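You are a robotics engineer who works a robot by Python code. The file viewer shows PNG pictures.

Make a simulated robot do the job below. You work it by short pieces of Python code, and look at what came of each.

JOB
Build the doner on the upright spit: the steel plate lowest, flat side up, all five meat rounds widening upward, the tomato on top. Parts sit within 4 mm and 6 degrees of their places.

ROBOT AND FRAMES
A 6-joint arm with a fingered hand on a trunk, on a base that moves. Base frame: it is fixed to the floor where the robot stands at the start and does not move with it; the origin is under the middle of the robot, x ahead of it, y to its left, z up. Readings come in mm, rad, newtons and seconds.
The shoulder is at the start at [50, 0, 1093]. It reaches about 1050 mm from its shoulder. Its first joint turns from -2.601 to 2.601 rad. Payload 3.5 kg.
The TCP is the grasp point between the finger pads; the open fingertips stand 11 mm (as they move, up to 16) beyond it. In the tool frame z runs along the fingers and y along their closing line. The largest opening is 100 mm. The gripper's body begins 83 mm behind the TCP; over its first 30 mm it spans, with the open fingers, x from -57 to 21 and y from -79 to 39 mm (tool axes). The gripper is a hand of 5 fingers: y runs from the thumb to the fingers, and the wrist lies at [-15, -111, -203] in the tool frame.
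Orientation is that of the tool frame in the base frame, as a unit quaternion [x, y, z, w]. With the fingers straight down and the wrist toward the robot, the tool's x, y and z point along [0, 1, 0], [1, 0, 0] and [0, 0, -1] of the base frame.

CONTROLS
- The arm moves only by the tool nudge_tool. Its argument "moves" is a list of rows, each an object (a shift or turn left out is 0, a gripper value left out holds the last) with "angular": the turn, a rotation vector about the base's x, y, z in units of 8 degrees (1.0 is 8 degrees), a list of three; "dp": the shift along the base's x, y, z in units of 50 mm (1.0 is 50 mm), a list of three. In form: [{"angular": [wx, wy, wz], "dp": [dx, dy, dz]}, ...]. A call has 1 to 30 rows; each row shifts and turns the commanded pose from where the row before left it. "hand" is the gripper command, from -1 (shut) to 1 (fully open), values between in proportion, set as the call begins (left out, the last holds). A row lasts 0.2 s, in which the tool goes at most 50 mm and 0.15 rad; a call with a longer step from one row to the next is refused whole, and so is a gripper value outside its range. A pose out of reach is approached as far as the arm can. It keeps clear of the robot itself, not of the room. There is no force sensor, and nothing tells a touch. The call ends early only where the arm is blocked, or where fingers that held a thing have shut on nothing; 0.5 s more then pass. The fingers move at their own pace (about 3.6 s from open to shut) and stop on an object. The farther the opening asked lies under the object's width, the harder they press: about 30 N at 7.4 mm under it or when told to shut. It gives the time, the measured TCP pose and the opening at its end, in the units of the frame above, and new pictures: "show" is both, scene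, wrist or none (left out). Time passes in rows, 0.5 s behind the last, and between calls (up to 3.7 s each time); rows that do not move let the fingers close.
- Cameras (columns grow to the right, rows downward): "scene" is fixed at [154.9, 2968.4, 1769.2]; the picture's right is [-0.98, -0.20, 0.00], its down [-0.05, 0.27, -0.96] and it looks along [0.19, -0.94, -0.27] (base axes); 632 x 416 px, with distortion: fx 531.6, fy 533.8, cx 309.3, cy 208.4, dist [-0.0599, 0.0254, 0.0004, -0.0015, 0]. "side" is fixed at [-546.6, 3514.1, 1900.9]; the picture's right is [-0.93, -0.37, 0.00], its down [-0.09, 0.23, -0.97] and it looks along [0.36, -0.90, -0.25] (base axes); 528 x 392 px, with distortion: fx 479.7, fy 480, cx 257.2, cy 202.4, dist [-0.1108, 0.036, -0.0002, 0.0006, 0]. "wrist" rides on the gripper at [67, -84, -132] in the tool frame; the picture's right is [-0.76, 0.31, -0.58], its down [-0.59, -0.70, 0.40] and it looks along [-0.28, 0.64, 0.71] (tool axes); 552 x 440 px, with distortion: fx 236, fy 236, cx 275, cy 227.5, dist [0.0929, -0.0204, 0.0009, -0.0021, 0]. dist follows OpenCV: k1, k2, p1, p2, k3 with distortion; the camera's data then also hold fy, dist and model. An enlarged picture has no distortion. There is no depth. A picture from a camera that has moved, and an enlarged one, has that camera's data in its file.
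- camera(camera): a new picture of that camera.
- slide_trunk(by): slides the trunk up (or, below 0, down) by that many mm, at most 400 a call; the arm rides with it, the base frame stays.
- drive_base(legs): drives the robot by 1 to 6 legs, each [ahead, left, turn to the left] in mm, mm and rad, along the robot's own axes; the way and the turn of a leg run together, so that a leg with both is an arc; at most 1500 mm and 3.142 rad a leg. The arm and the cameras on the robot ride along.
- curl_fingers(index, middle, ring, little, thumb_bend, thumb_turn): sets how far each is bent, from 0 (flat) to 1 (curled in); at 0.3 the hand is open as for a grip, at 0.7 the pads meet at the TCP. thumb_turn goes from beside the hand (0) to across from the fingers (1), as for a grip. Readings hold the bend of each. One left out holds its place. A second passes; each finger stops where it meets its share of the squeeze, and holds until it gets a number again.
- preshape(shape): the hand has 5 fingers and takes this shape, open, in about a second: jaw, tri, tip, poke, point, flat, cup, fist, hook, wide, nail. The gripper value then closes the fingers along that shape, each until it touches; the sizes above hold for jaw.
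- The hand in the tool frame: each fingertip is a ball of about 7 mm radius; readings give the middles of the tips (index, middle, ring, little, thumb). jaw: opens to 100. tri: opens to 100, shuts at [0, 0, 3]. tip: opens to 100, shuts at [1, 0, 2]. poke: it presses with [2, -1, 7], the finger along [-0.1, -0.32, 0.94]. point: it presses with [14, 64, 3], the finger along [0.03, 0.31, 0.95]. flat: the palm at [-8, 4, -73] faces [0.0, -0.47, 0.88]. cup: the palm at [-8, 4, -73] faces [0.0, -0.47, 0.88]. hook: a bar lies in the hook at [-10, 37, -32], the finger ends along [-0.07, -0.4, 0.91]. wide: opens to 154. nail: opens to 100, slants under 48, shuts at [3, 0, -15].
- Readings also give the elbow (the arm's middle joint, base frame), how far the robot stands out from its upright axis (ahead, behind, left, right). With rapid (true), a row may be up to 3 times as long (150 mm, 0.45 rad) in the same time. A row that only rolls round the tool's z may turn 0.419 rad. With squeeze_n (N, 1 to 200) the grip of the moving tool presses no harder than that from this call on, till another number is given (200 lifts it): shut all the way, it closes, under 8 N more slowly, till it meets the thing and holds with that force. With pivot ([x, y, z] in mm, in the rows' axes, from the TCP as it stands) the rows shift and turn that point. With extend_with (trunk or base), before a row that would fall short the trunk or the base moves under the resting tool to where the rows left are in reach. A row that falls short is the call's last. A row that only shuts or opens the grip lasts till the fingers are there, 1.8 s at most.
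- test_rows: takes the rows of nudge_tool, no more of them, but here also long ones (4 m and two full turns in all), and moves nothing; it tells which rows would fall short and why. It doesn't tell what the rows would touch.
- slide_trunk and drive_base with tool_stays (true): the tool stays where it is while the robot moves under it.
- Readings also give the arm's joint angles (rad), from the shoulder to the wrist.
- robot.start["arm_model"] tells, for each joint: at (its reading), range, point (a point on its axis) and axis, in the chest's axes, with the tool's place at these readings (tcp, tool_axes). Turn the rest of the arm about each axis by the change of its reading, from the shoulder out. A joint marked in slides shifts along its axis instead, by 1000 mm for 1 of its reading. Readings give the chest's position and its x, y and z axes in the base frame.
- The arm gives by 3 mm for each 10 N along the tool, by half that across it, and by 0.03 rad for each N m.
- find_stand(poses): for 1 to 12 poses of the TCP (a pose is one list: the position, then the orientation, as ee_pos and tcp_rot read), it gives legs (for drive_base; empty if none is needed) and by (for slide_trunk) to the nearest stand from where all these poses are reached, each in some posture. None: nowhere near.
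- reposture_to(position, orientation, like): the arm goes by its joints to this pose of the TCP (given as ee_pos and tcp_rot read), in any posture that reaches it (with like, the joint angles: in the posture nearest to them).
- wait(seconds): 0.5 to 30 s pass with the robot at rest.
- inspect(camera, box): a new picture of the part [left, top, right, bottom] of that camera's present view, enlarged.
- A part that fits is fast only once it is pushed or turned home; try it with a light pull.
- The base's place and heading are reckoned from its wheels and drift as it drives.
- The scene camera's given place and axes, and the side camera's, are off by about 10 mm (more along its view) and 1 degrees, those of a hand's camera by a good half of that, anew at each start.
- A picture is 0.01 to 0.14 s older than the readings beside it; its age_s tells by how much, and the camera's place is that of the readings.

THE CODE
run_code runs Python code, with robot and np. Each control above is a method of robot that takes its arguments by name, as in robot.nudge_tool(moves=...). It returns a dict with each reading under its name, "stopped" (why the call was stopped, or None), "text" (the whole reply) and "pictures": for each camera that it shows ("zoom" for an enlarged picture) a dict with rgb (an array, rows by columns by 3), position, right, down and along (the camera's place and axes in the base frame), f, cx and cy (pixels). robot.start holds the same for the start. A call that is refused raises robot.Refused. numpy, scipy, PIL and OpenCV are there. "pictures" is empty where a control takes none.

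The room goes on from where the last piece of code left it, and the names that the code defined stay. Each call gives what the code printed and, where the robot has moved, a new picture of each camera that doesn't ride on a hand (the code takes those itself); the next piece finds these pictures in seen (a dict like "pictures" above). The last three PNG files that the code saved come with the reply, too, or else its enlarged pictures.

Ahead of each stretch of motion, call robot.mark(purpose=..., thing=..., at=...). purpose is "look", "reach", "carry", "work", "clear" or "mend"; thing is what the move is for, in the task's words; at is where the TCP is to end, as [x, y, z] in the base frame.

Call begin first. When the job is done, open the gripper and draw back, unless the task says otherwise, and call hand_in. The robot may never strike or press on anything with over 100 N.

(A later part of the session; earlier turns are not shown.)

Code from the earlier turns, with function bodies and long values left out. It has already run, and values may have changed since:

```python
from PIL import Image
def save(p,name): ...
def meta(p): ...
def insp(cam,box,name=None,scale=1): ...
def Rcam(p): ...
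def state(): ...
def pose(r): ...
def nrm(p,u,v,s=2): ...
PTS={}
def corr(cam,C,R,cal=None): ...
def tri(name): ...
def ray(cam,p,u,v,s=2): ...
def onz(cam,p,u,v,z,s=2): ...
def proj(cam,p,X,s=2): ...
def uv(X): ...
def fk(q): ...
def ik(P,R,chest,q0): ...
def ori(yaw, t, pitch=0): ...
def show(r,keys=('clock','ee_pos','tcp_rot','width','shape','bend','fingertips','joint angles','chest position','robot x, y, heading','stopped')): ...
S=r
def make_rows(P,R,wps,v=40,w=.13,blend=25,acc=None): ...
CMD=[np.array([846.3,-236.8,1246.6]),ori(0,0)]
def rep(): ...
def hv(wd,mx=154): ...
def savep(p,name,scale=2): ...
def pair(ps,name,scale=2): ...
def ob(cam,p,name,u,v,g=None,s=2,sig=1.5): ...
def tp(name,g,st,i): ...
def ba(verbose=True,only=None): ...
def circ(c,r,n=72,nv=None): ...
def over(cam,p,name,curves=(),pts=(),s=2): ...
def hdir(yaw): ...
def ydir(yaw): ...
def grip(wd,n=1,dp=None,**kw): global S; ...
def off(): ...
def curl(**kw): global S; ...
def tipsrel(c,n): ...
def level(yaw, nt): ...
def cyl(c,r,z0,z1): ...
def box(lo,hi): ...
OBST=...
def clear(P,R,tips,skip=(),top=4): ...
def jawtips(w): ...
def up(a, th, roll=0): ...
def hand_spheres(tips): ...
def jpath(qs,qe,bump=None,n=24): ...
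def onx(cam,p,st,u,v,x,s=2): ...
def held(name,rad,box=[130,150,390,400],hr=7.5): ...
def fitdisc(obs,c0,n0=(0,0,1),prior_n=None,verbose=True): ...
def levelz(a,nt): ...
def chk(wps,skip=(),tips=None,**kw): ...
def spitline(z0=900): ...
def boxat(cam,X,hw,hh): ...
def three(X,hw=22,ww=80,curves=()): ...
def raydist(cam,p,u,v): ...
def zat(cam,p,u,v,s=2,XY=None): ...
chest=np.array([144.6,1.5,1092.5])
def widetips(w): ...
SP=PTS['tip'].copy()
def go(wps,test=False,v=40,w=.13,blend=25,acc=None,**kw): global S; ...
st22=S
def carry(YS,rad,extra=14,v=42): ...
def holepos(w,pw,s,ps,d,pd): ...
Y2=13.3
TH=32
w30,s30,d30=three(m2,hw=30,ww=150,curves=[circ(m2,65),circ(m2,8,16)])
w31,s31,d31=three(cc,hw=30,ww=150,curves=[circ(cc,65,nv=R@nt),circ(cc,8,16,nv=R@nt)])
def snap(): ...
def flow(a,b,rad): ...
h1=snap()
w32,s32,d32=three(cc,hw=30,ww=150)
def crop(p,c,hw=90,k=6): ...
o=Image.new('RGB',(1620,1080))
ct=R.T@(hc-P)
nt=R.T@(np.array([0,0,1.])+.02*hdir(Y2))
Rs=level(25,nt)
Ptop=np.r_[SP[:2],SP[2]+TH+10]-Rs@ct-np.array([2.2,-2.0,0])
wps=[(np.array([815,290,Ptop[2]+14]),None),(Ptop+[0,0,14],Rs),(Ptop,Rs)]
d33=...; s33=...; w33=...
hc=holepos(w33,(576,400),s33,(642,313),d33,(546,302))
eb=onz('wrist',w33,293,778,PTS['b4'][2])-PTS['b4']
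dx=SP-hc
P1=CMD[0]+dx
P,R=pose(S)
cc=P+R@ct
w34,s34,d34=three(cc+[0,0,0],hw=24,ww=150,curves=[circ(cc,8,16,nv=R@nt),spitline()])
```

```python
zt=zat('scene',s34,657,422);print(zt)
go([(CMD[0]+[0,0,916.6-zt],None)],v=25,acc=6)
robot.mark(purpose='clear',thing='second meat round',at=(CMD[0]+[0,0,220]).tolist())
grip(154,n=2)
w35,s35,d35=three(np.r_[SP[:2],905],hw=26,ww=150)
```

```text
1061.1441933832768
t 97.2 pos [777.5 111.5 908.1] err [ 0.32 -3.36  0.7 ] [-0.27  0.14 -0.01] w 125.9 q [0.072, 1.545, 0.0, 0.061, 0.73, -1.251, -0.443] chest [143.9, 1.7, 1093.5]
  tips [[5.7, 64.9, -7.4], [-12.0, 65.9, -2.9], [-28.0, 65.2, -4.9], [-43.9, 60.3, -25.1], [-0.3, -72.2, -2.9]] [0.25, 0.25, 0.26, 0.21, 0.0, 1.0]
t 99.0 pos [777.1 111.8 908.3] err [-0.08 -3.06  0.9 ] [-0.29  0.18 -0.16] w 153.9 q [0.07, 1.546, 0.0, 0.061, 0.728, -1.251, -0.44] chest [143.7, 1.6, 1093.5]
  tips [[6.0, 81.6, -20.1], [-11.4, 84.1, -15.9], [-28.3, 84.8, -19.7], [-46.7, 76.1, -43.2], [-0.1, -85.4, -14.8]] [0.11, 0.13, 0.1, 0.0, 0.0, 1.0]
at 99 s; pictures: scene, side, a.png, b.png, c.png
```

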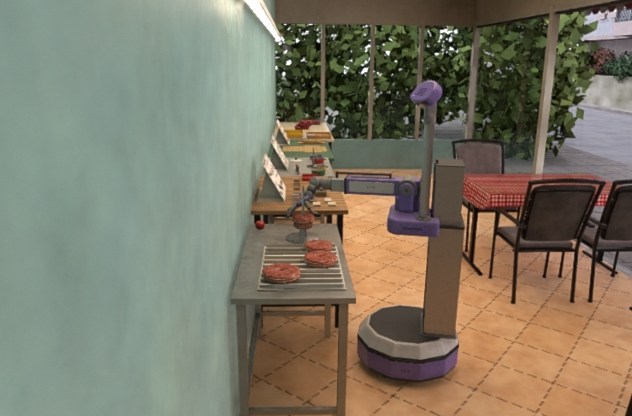

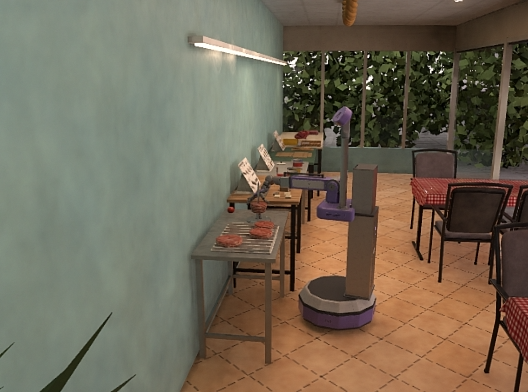

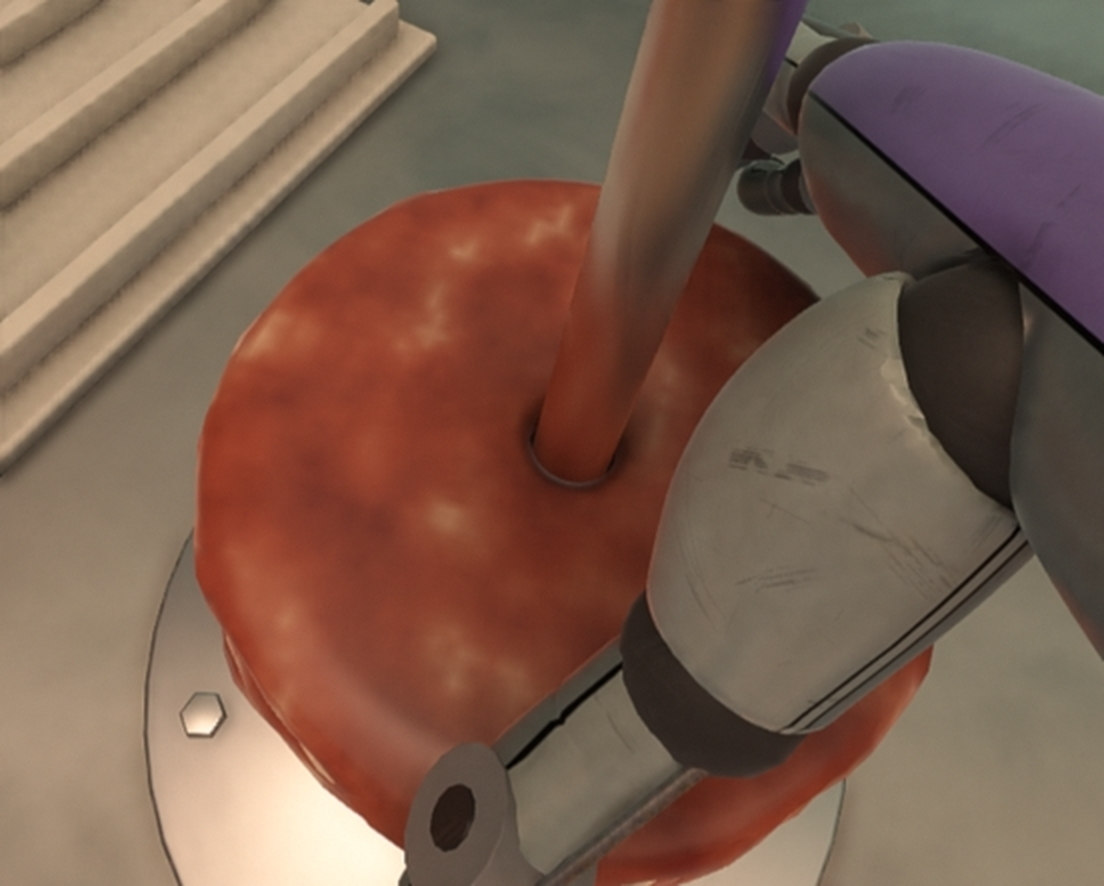

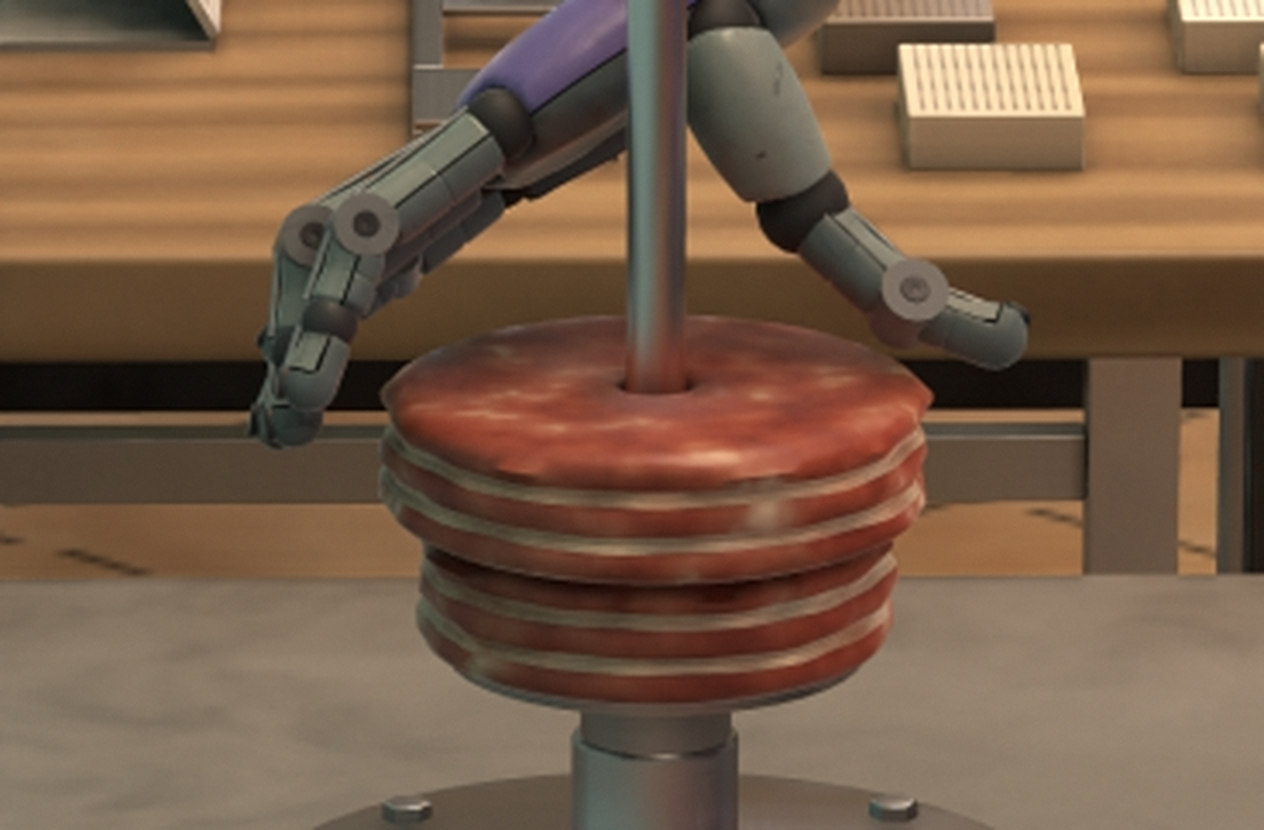

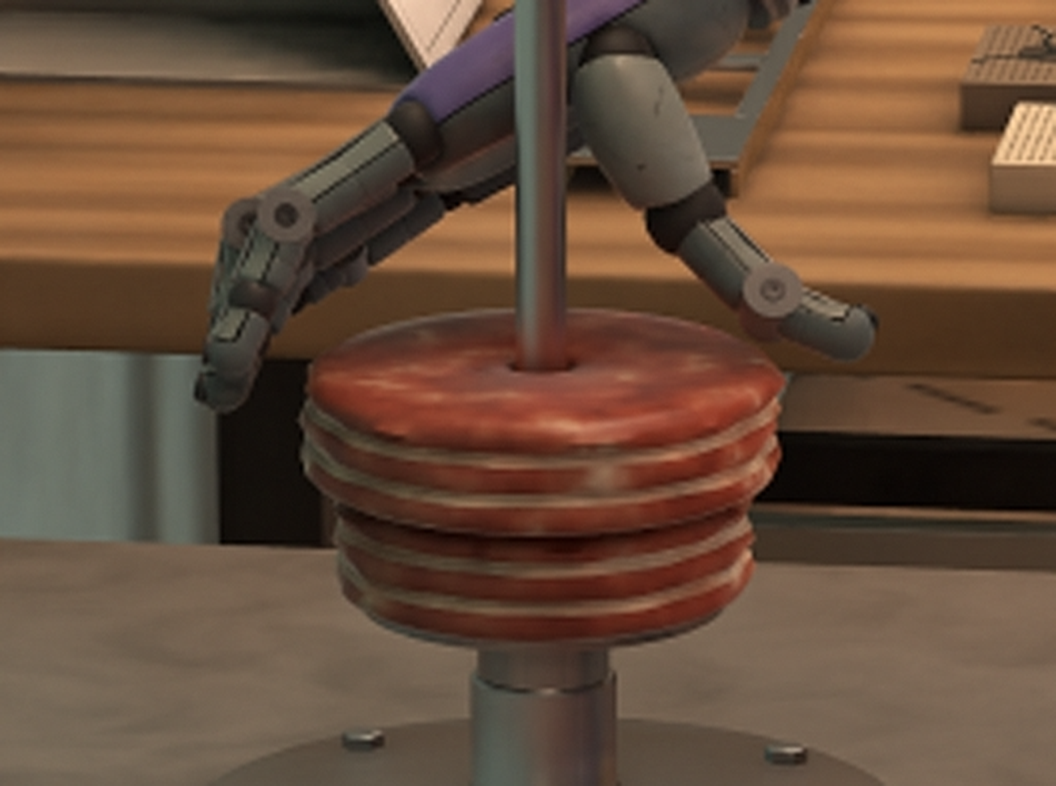

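```python
print(zat('scene',s35,657,385))
OBST['m1']=cyl(SP,57,853.5,885.5);OBST['m2']=cyl(SP,65,885.5,917.5)
for i in range(10): OBST['rib%d'%(i+1)]=box([608,93+60*i,788],[988,103+60*i,808])
Y3=55;R3=ori(Y3,30,-1);m3=np.array([639.8,348.2,839.2]);G=m3+[0,0,-18]+10*hdir(Y3)
robot.mark(purpose='reach',thing='third meat round',at=G.tolist())
P0_=CMD[0]-12*hdir(25);OFF=np.array([1.8,-2.2,-1.2])
wps=[(P0_+[0,0,40],None),(np.r_[P0_[:2],1135],None),(np.array([668,305,1125]),R3),(G+[0,0,150]-OFF,None),(G+[0,0,45]-OFF,None)]
chk(wps,v=45,blend=28,acc=12);print(ik(G,R3,chest,np.array(S['joint angles']))[:2],clear(G,R3,S['fingertips']))
if go(wps,v=45,blend=28,acc=12):
    w36,s36,d36=three(m3,hw=32,ww=150,curves=[circ(m3,73),circ(m3,8,16)])
```

```text
916.4032579514185
20 rows; q end [-0.4   1.46  0.    0.03  0.77 -1.2  -0.57] margins [2.16 0.46 0.03 2.09 0.39 2.43] [(9.0, 'm2', 'thumb'), (16.6, 'spit', 'palm'), (26.2, 'm3', 'ring'), (32.8, 'm1', 'ring'), (55.1, 'rib3', 'ring')]
(array([-0.4 ,  1.37,  0.  ,  0.04,  0.8 , -1.14, -0.64]), array([2.17, 0.71, 0.04, 2.06, 0.87, 2.36])) [(-2.6, 'm3', 'thumb'), (9.2, 'rib3', 'ring'), (23.8, 'rib2', 'thumb'), (27.2, 'rackbase', 'ring')]
t 103.7 pos [632.4 353.  867.4] err [ 2.59 -3.14 -0.  ] [-0.01  0.21  0.08] w 153.9 q [-0.398, 1.461, 0.0, 0.033, 0.775, -1.204, -0.572] chest [143.8, -0.2, 1094.1]
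  tips [[6.0, 81.6, -20.1], [-11.4, 84.1, -15.9], [-28.3, 84.8, -19.7], [-46.7, 76.1, -43.2], [-0.1, -85.4, -14.8]] [0.11, 0.13, 0.1, 0.0, 0.0, 1.0]
at 104 s; pictures: scene, side, a.png, b.png, c.png
```

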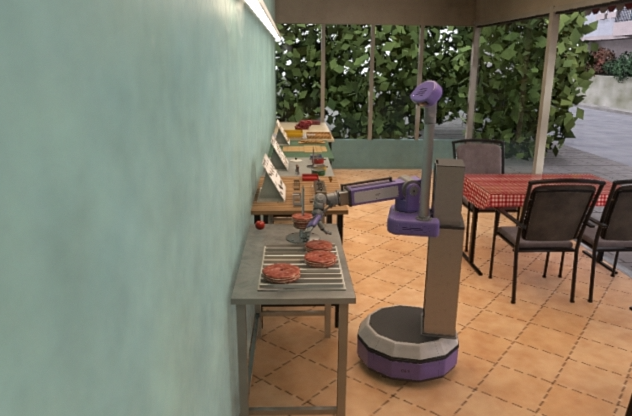

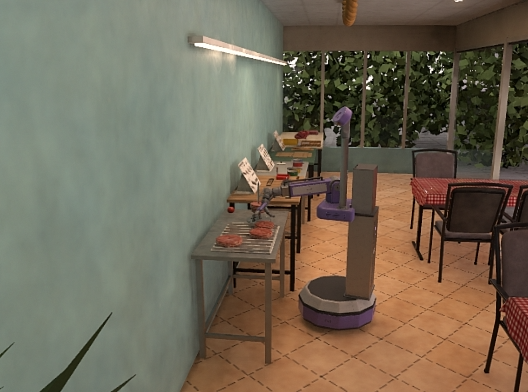

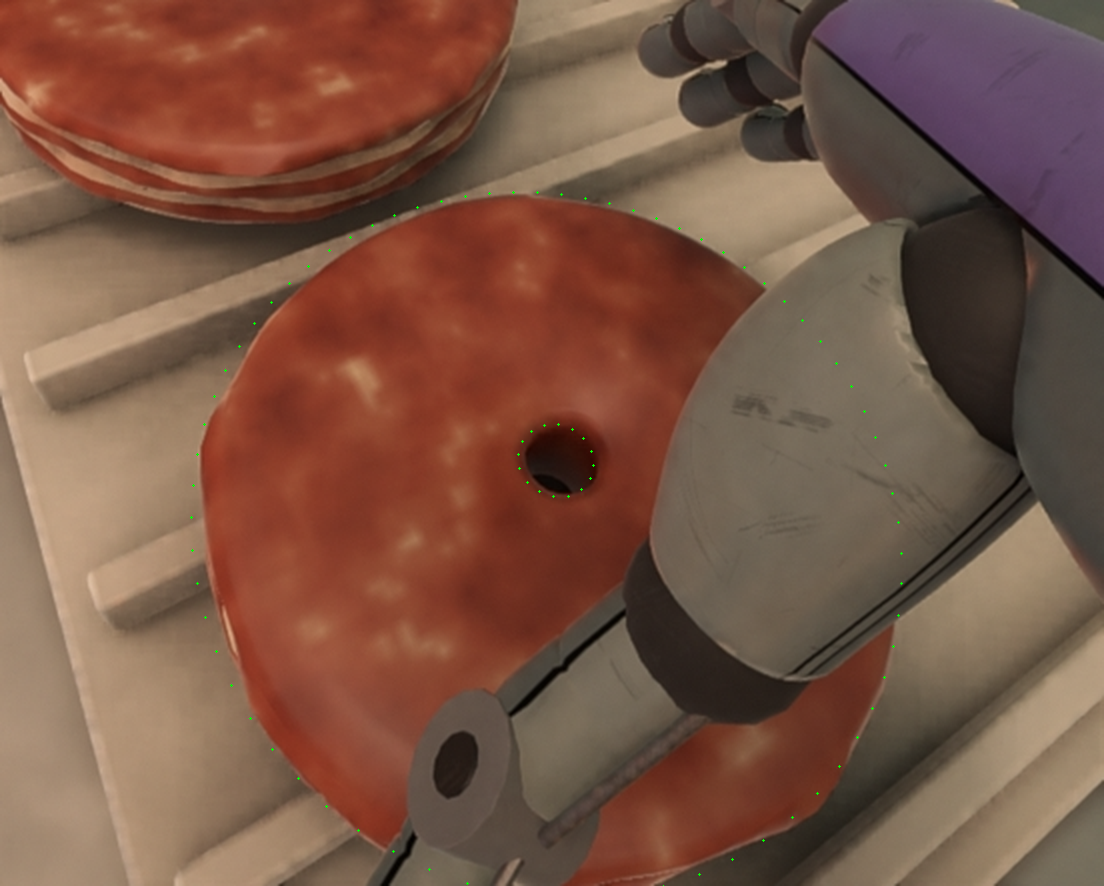

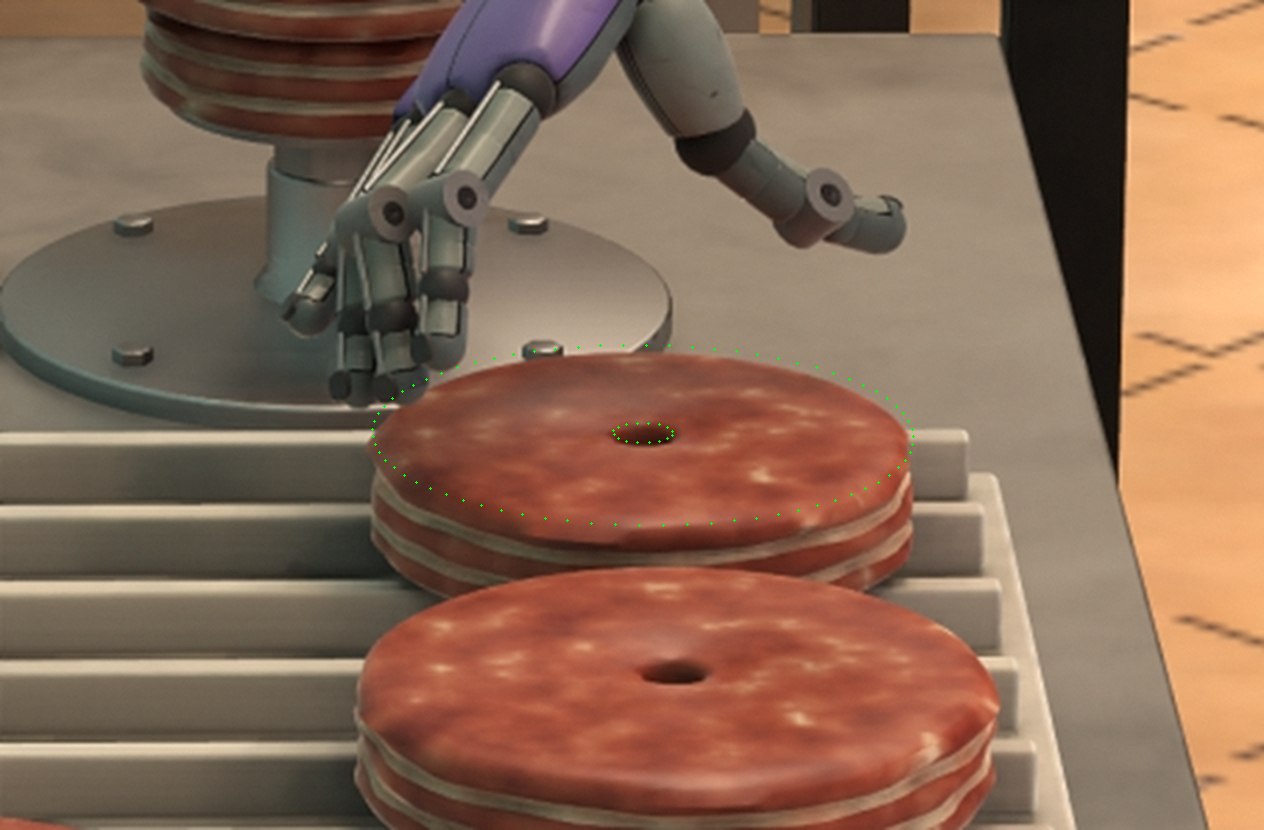

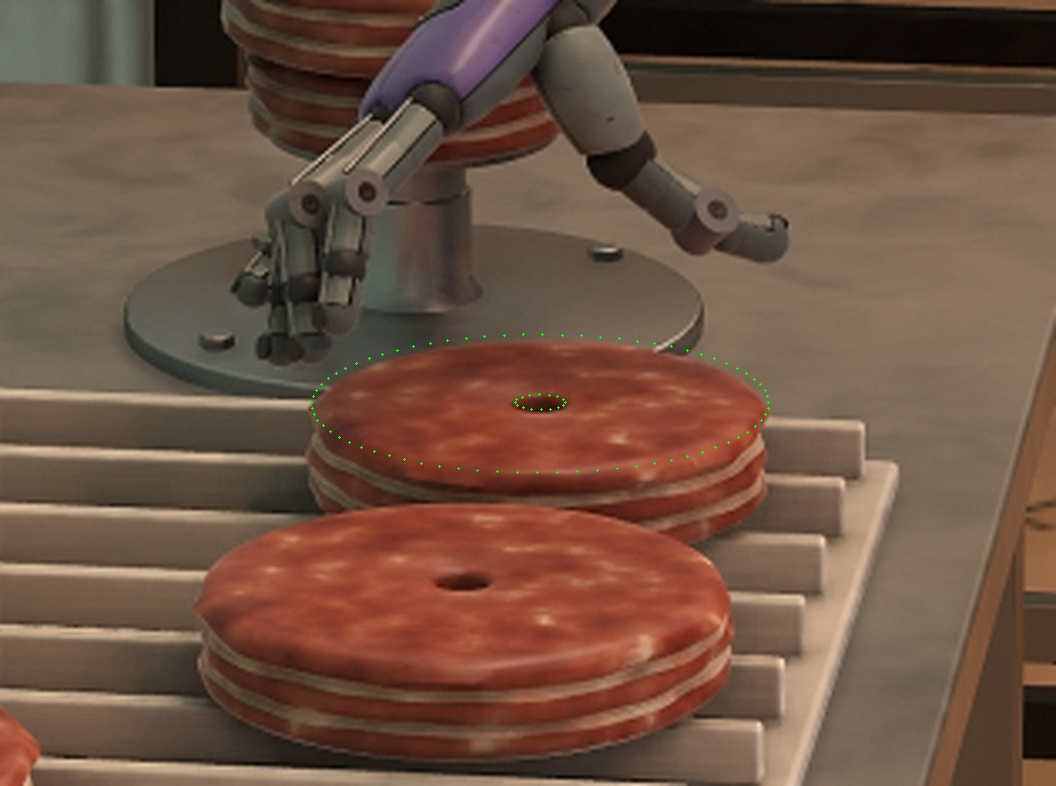

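```python
m3w=onz('wrist',w36,563,459,839.2);print(m3w)
print([uv(onz('wrist',w36,*p,808)) for p in [(24,355),(33,382),(87,574),(98,611)]])
G=m3w+[0,0,-16]+10*hdir(Y3)-1.5*ydir(Y3)
go([(G-np.array([2.2,-2.9,-.4]),None)],v=12,acc=3)
grip(128,n=7)
w37,s37,d37=three(m3,hw=32,ww=150,curves=[circ(m3,73),circ(m3,8,16)])
tipsrel(m3w,np.array([0,0,1.]))
```

```text
[641.3  348.03 839.2 ]
[array([609.86, 285.44, 808.  ]), array([610.09, 277.  , 808.  ]), array([609.7 , 225.93, 808.  ]), array([609.74, 217.38, 808.  ])]
t 105.5 pos [630.7 351.5 824.5] err [ 0.65 -3.94  0.9 ] [-0.42  0.46  0.1 ] w 154.0 q [-0.401, 1.382, 0.0, 0.04, 0.789, -1.152, -0.625] chest [143.6, -0.6, 1094.2]
  tips [[6.0, 81.6, -20.1], [-11.4, 84.1, -15.9], [-28.3, 84.8, -19.7], [-46.7, 76.1, -43.2], [0.9, -85.8, -13.7]] [0.11, 0.13, 0.1, 0.0, 0.0, 1.0]
t 107.5 pos [632.6 353.5 824.5] err [ 2.55 -1.94  0.9 ] [-0.44  0.31  0.23] w 149.1 q [-0.4, 1.384, 0.0, 0.042, 0.789, -1.154, -0.627] chest [143.6, -0.4, 1094.1]
  tips [[7.5, 76.8, -16.3], [-10.7, 79.1, -11.4], [-27.3, 80.1, -16.3], [-45.2, 70.9, -36.1], [2.4, -84.5, -13.9]] [0.16, 0.16, 0.13, 0.04, 0.0, 1.0]
index [678.02 416.01 840.3 ] uv [755.55 248.84] above top 1.1 radial 77.3
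middle [690.06 410.02 826.9 ] uv [765.89 240.24] above top -12.3 radial 78.9
ring [704.39 401.15 822.81] uv [777.79 228.31] above top -16.4 radial 82.5
little [720.13 379.29 831.25] uv [788.09 203.41] above top -7.9 radial 84.8
thumb [588.63 281.63 840.  ] uv [637.64 138.63] above top 0.8 radial 84.8
n tool [ 0.5  -0.03 -0.87] c tool [ -1.54   0.08 -17.87]
at 108 s; pictures: scene, side, a.png, b.png, c.png
```

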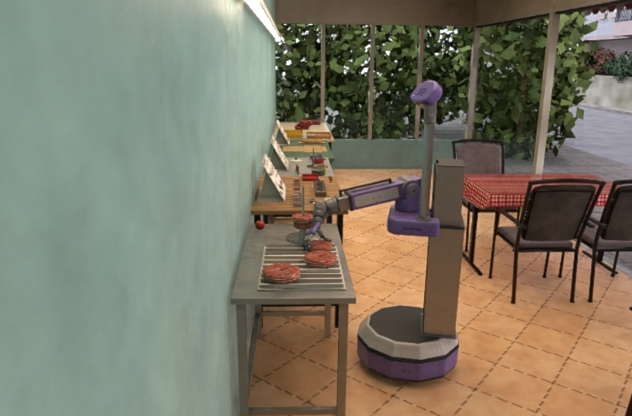

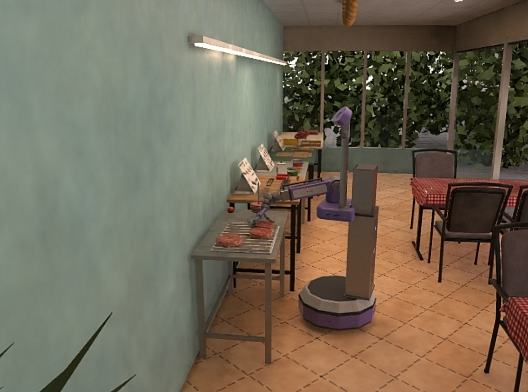

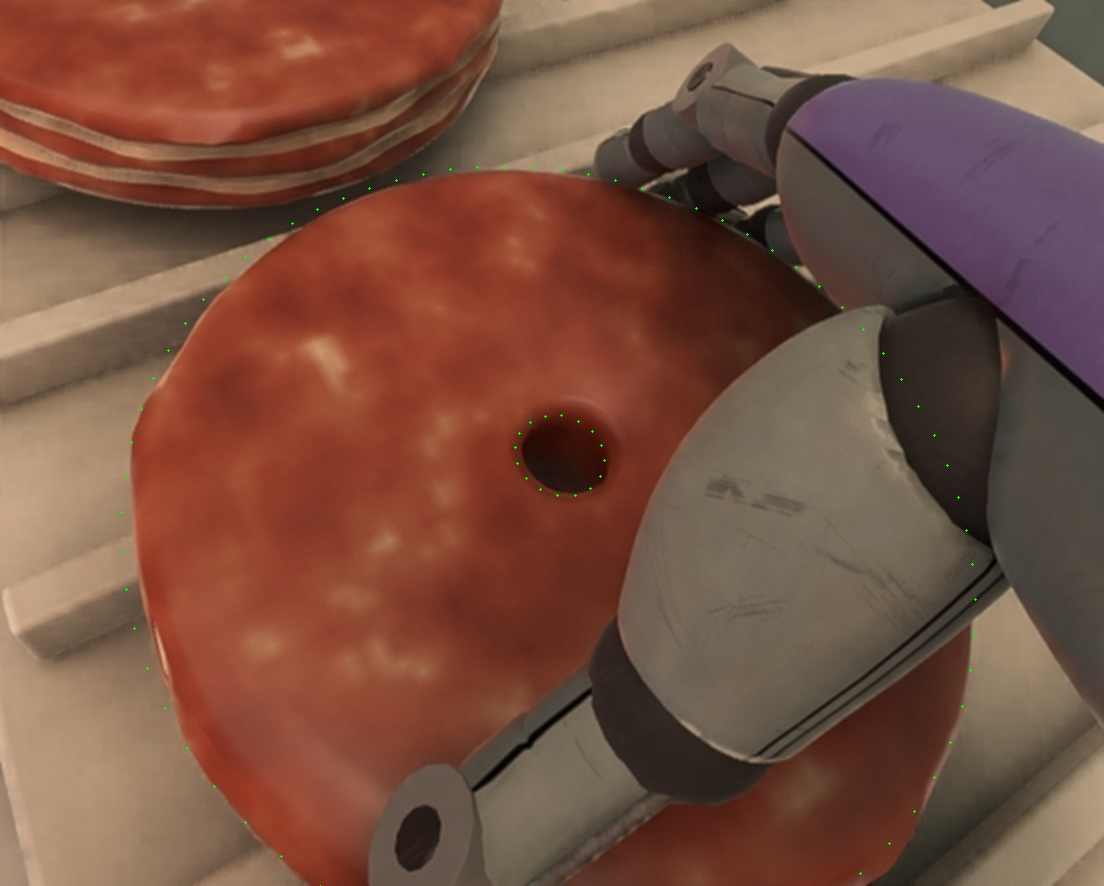

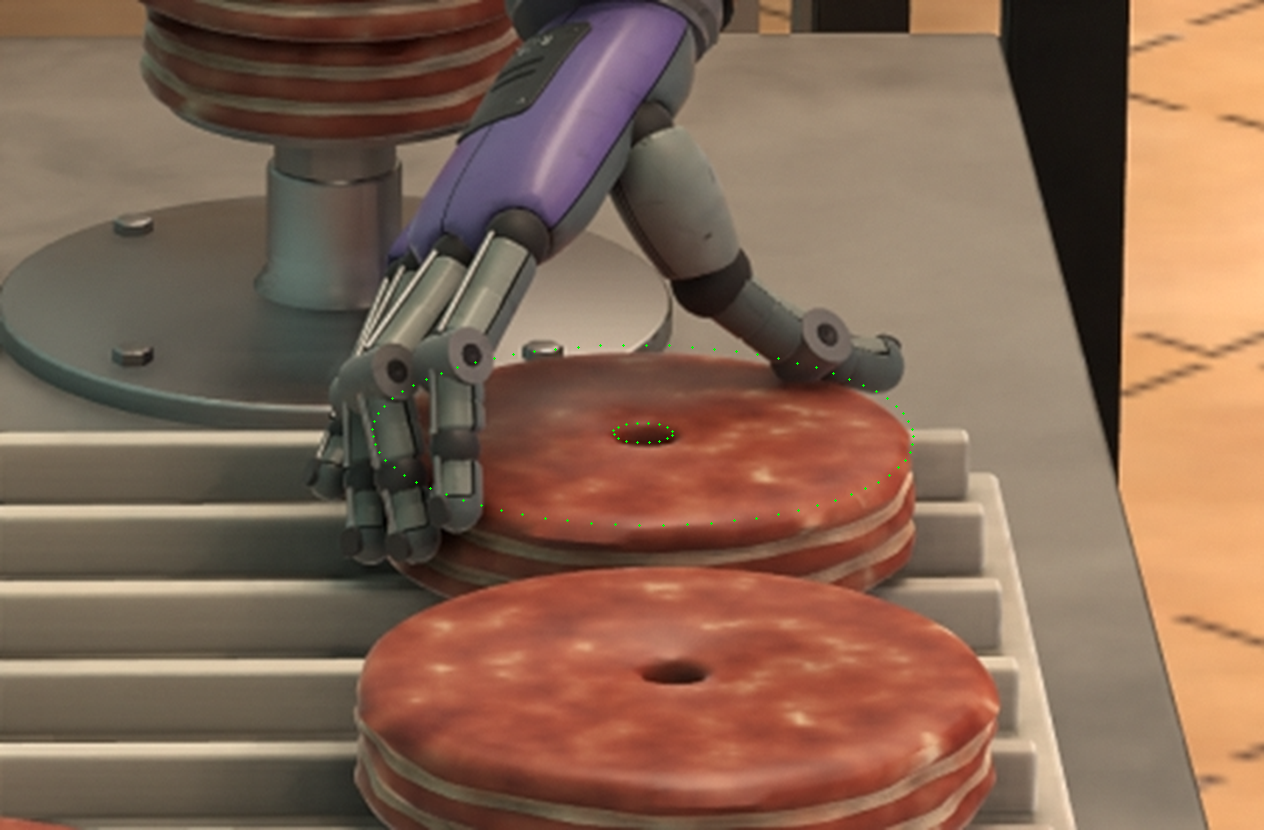

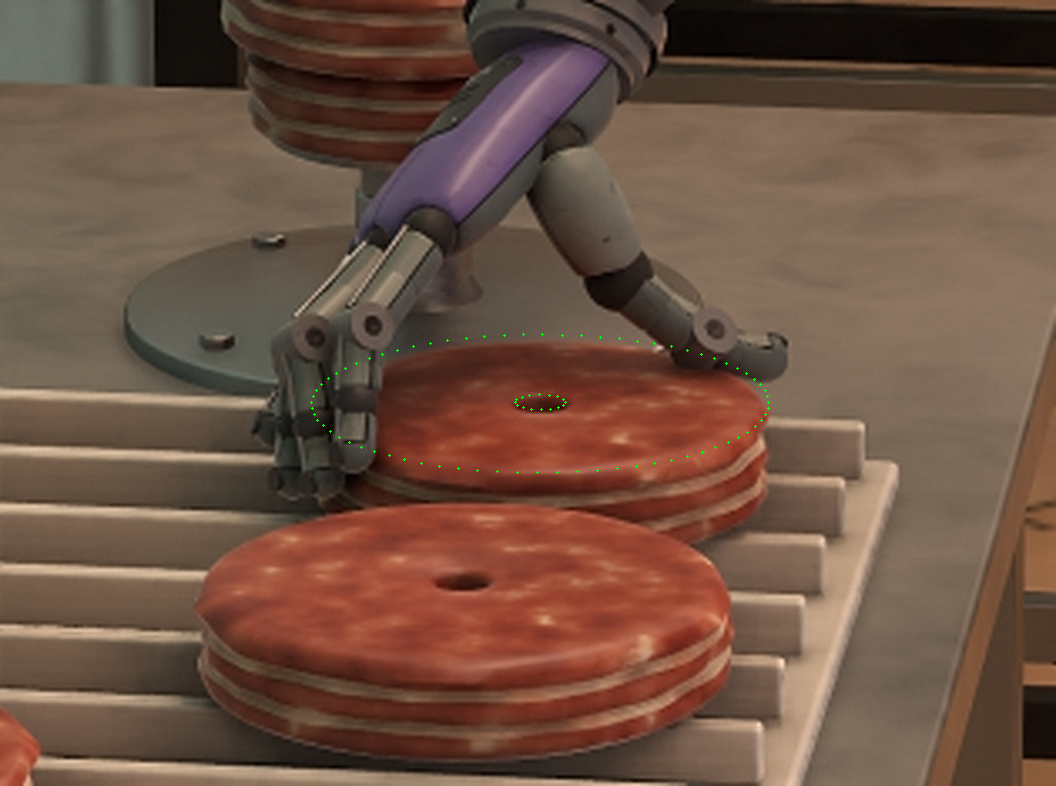

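```python
robot.mark(purpose='mend',thing='third meat round',at=(pose(S)[0]-6*ydir(Y3)).tolist())
go([(CMD[0]-6*ydir(Y3)+[0,0,-.5],ori(Y3,29,-3.5))],v=4,acc=4,w=.02,hand=1.0)
curl(thumb_bend=0.38,thumb_turn=0.98)
w38,s38,d38=three(m3,hw=32,ww=150,curves=[circ(m3,73),circ(m3,8,16)])
tipsrel(m3w,np.array([0,0,1.]))
```

```text
t 108.6 pos [628.7 349.3 822.8] err [ 2.09 -1.22 -0.3 ] [-0.35  0.16  0.37] w 154.0 q [-0.407, 1.393, 0.0, 0.04, 0.74, -1.168, -0.593] chest [143.7, -0.1, 1094.1]
  tips [[5.9, 82.8, -21.1], [-10.9, 85.1, -17.6], [-27.1, 85.5, -20.9], [-46.9, 75.9, -41.5], [-0.1, -85.7, -14.0]] [0.1, 0.12, 0.08, 0.0, 0.0, 1.0]
t 110.1 pos [626.7 348.  824.3] err [ 0.09 -2.52  1.2 ] [-0.85  0.45  0.03] w 146.7 q [-0.408, 1.395, 0.0, 0.038, 0.731, -1.171, -0.581] chest [143.1, 0.2, 1093.4]
  tips [[5.9, 82.8, -21.1], [-11.6, 83.9, -16.1], [-27.9, 84.2, -20.2], [-46.9, 75.9, -41.5], [7.0, -77.5, -3.4]] [0.1, 0.13, 0.1, 0.0, 0.09, 0.95]
index [679.09 414.12 839.13] uv [756.15 246.75] above top -0.1 radial 76.1
middle [689.72 406.8  826.25] uv [764.82 237.18] above top -12.9 radial 76.1
ring [703.02 397.46 821.96] uv [775.61 225.03] above top -17.2 radial 79.1
little [720.76 375.85 832.05] uv [787.9  199.92] above top -7.2 radial 84.2
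thumb [579.02 287.66 836.66] uv [629.67 146.71] above top -2.5 radial 86.7
n tool [ 0.48 -0.08 -0.87] c tool [ -2.97   7.21 -19.35]
at 110 s; pictures: scene, side, a.png, b.png, c.png
```

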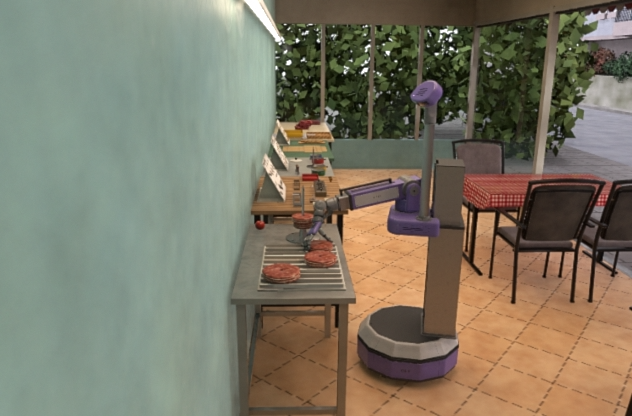

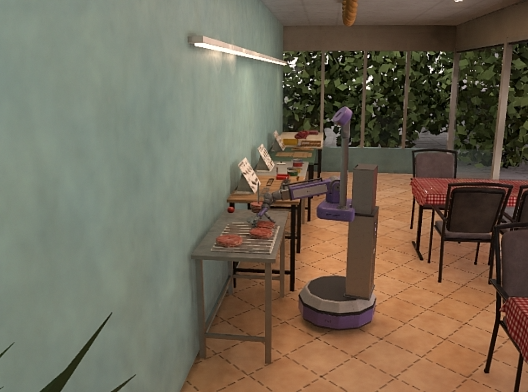

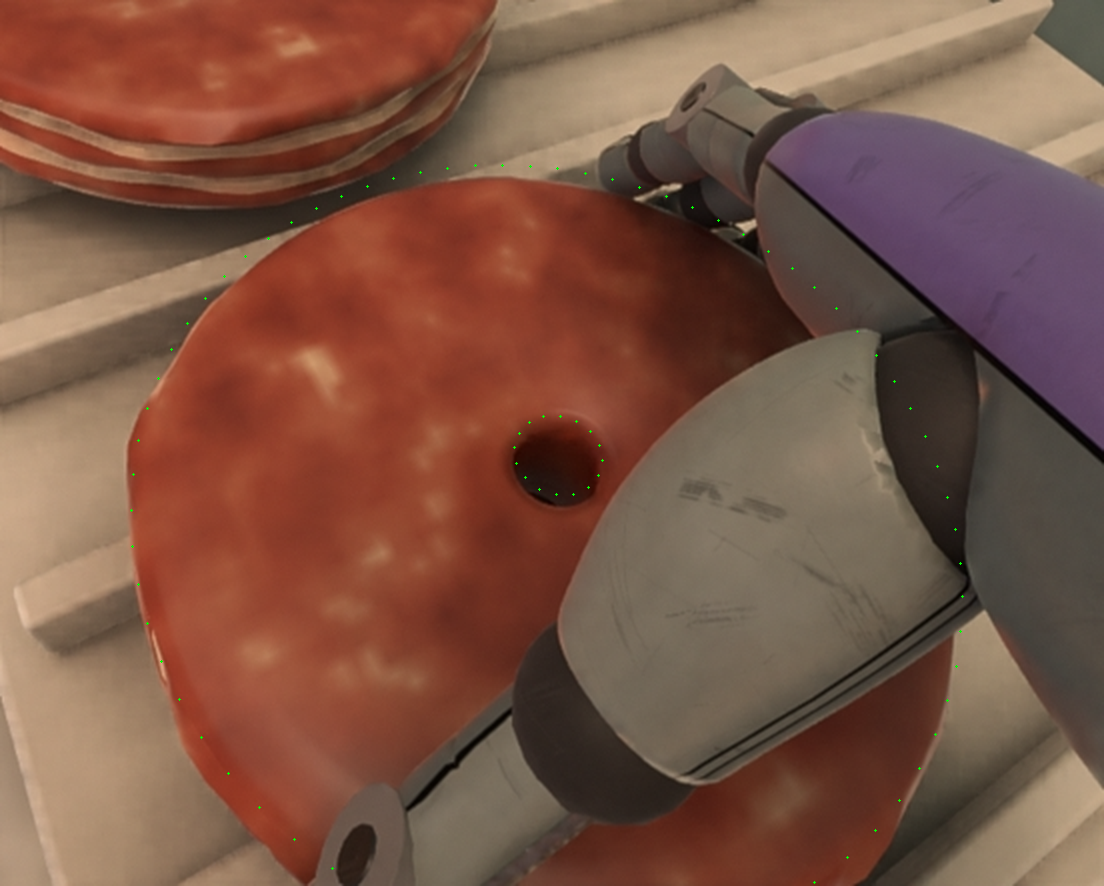

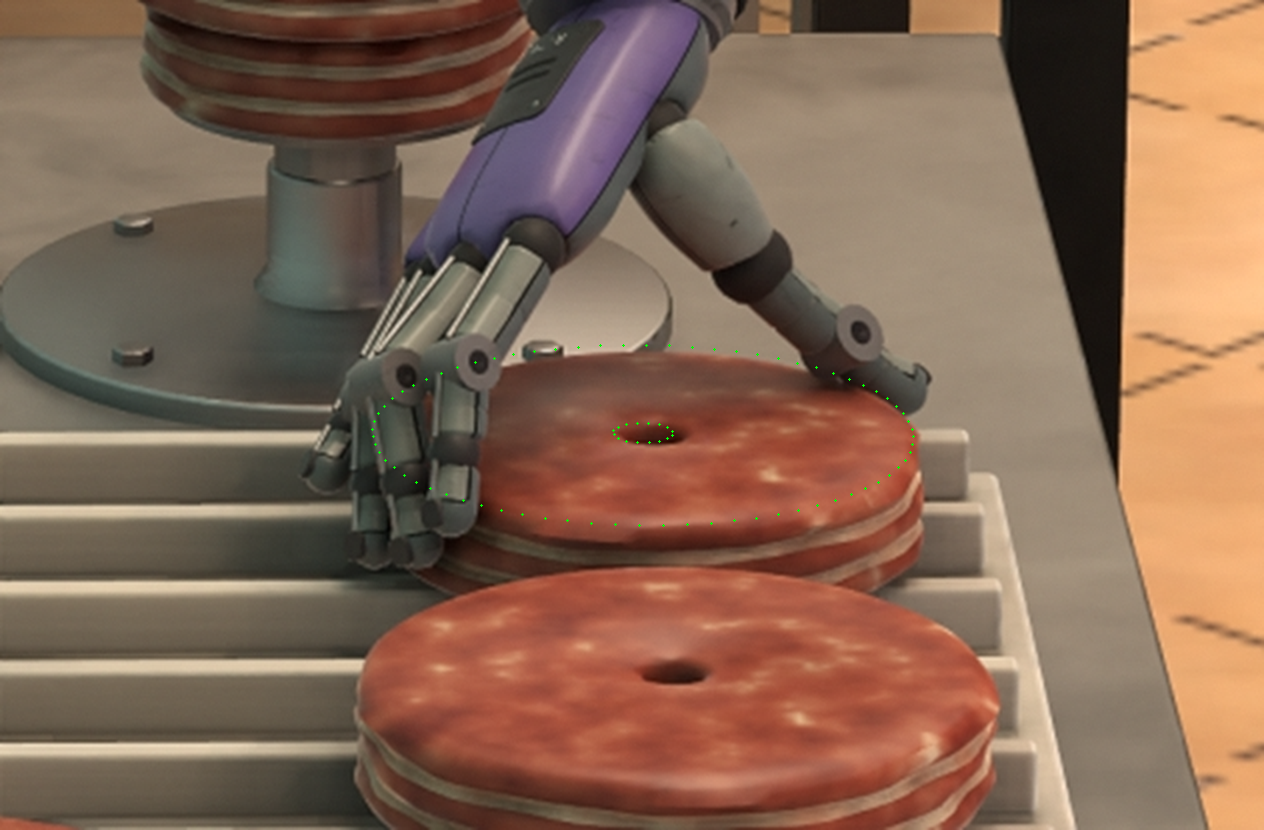

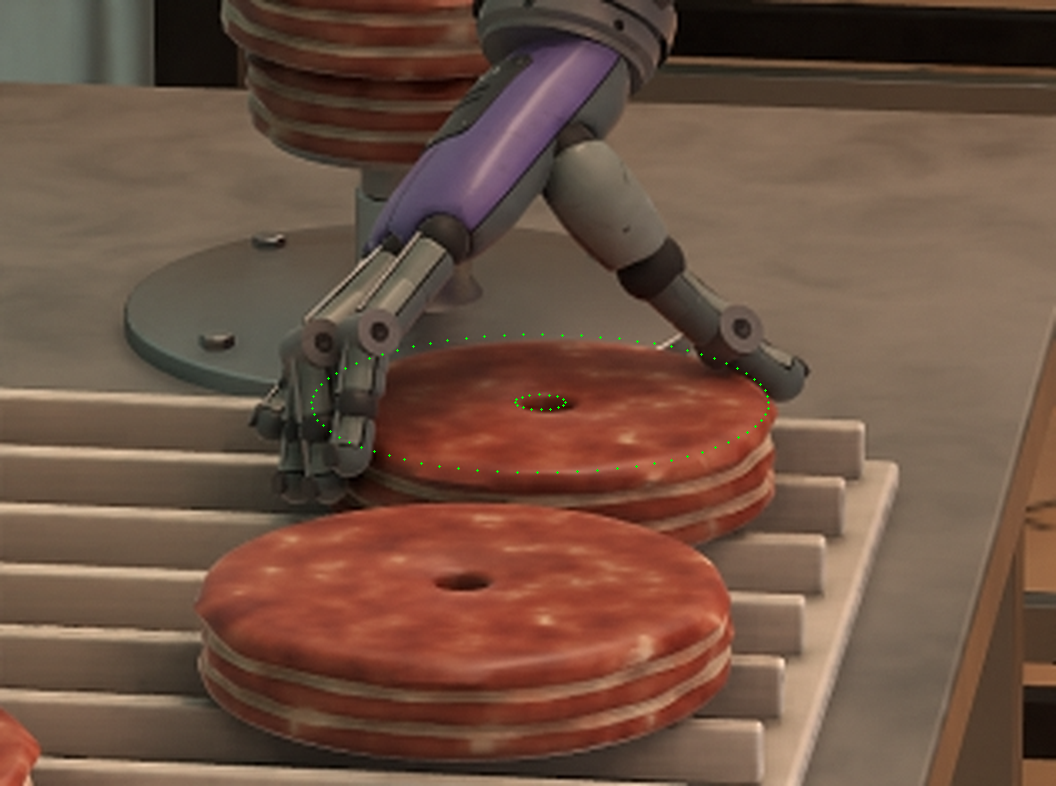

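```python
P,R=pose(S);T=P+R@S['fingertips'][4];c=onz('wrist',w38,556,465,839.2);print(c);tipsrel(c,np.array([0,0,1.]))
w39,s39,d39=three(T,hw=14,ww=90,curves=[circ(c+[0,0,.8],73,200),T[None]])
print(onx('scene',s38,S,858,332,16),onx('scene',s38,S,905,389,7),onx('scene',s30,st22,902,369,10)*0)
```

```text
[638.63 346.28 839.2 ]
index [679.09 414.12 839.13] uv [756.15 246.75] above top -0.1 radial 79.0
middle [689.72 406.8  826.25] uv [764.82 237.18] above top -12.9 radial 79.2
ring [703.02 397.46 821.96] uv [775.61 225.03] above top -17.2 radial 82.2
little [720.76 375.85 832.05] uv [787.9  199.92] above top -7.2 radial 87.3
thumb [579.02 287.66 836.66] uv [629.67 146.71] above top -2.5 radial 83.6
n tool [ 0.48 -0.08 -0.87] c tool [ -2.04   4.26 -18.57]
[ 16.   -62.53 -21.77] [  7.   -78.18  -2.32] [ 0. -0. -0.]
at 110 s; pictures: a.png, b.png, c.png
```

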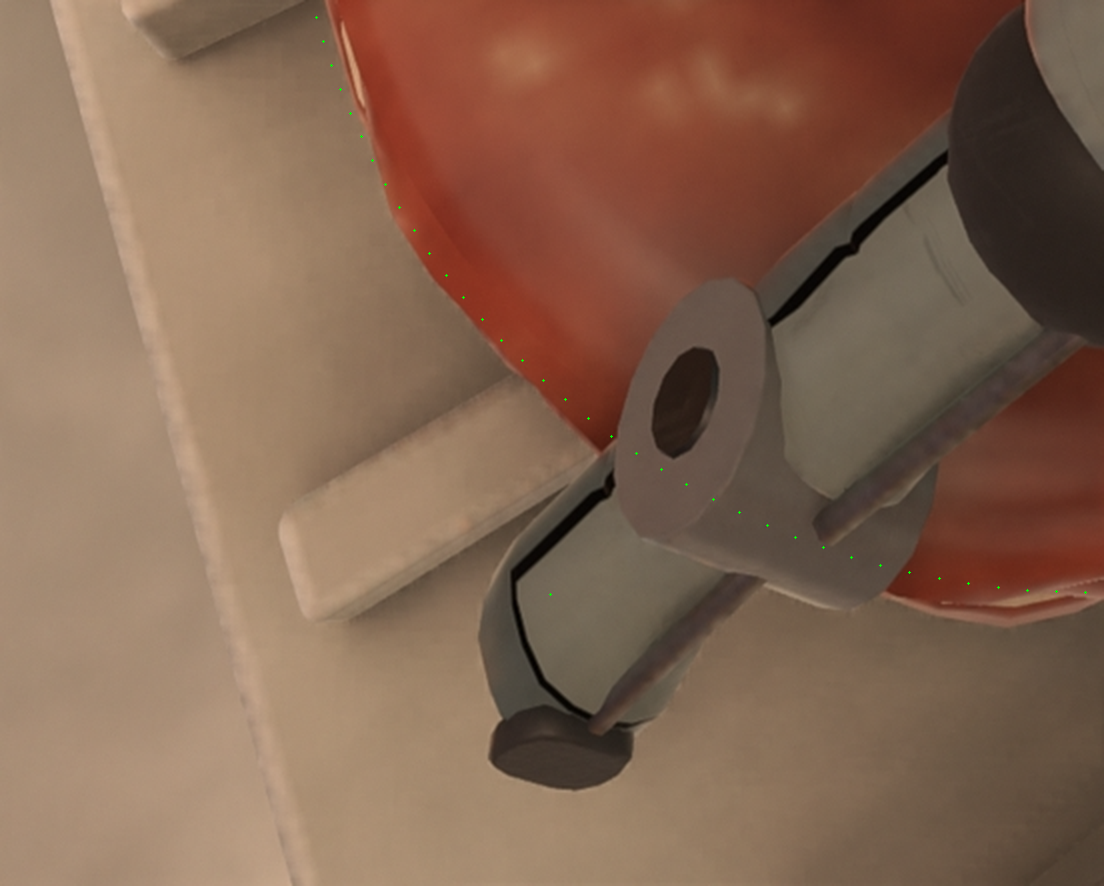

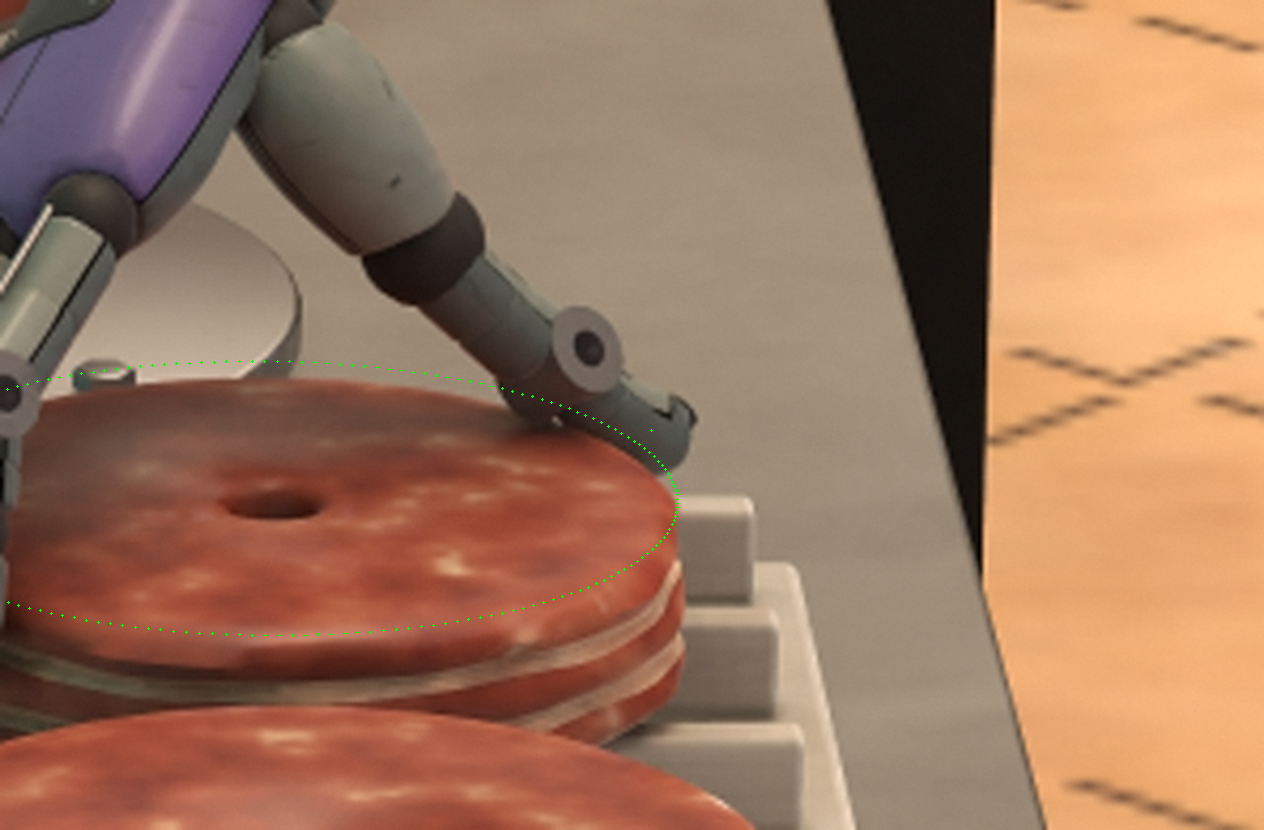

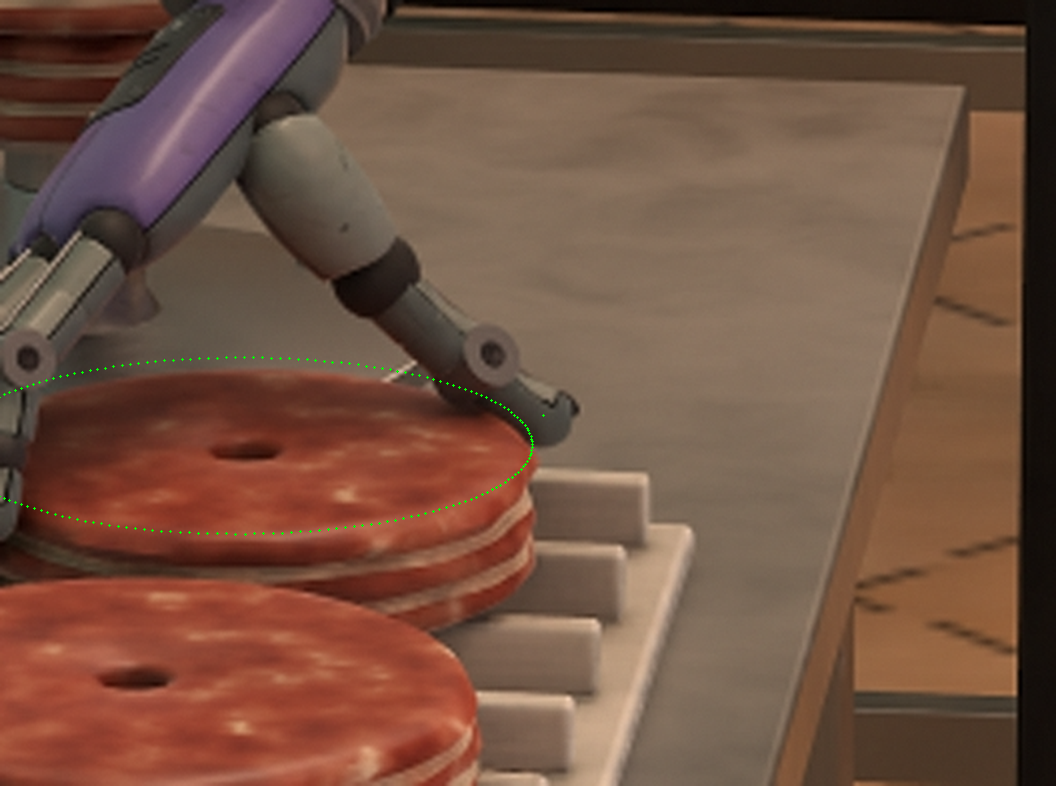

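```python
curl(thumb_bend=0.6,thumb_turn=1.0)
P,R=pose(S);T=P+R@S['fingertips'][4]
w39,s39,d39=three(m3,hw=32,ww=150,curves=[circ(c,8,16)]);tipsrel(c,np.array([0,0,1.]))
```

```text
t 111.0 pos [627.  348.2 824.5] err [ 0.39 -2.32  1.4 ] [-0.86  0.6  -0.21] w 147.2 q [-0.41, 1.396, 0.0, 0.038, 0.731, -1.169, -0.574] chest [143.1, 0.4, 1093.4]
  tips [[5.9, 82.8, -21.1], [-11.6, 83.9, -16.1], [-27.9, 84.2, -20.2], [-46.9, 75.9, -41.5], [5.3, -77.3, -4.9]] [0.1, 0.13, 0.1, 0.0, 0.12, 0.98]
index [679.7  414.1  839.18] uv [756.75 246.59] above top -0.0 radial 79.3
middle [690.27 406.74 826.28] uv [765.34 236.99] above top -12.9 radial 79.5
ring [703.52 397.34 821.95] uv [776.07 224.8 ] above top -17.2 radial 82.6
little [721.19 375.65 832.  ] uv [788.28 199.63] above top -7.2 radial 87.6
thumb [581.04 286.99 837.47] uv [631.49 145.59] above top -1.7 radial 82.7
n tool [ 0.48 -0.08 -0.87] c tool [ -1.98   3.96 -18.32]
at 111 s; pictures: scene, side, a.png, b.png, c.png
```

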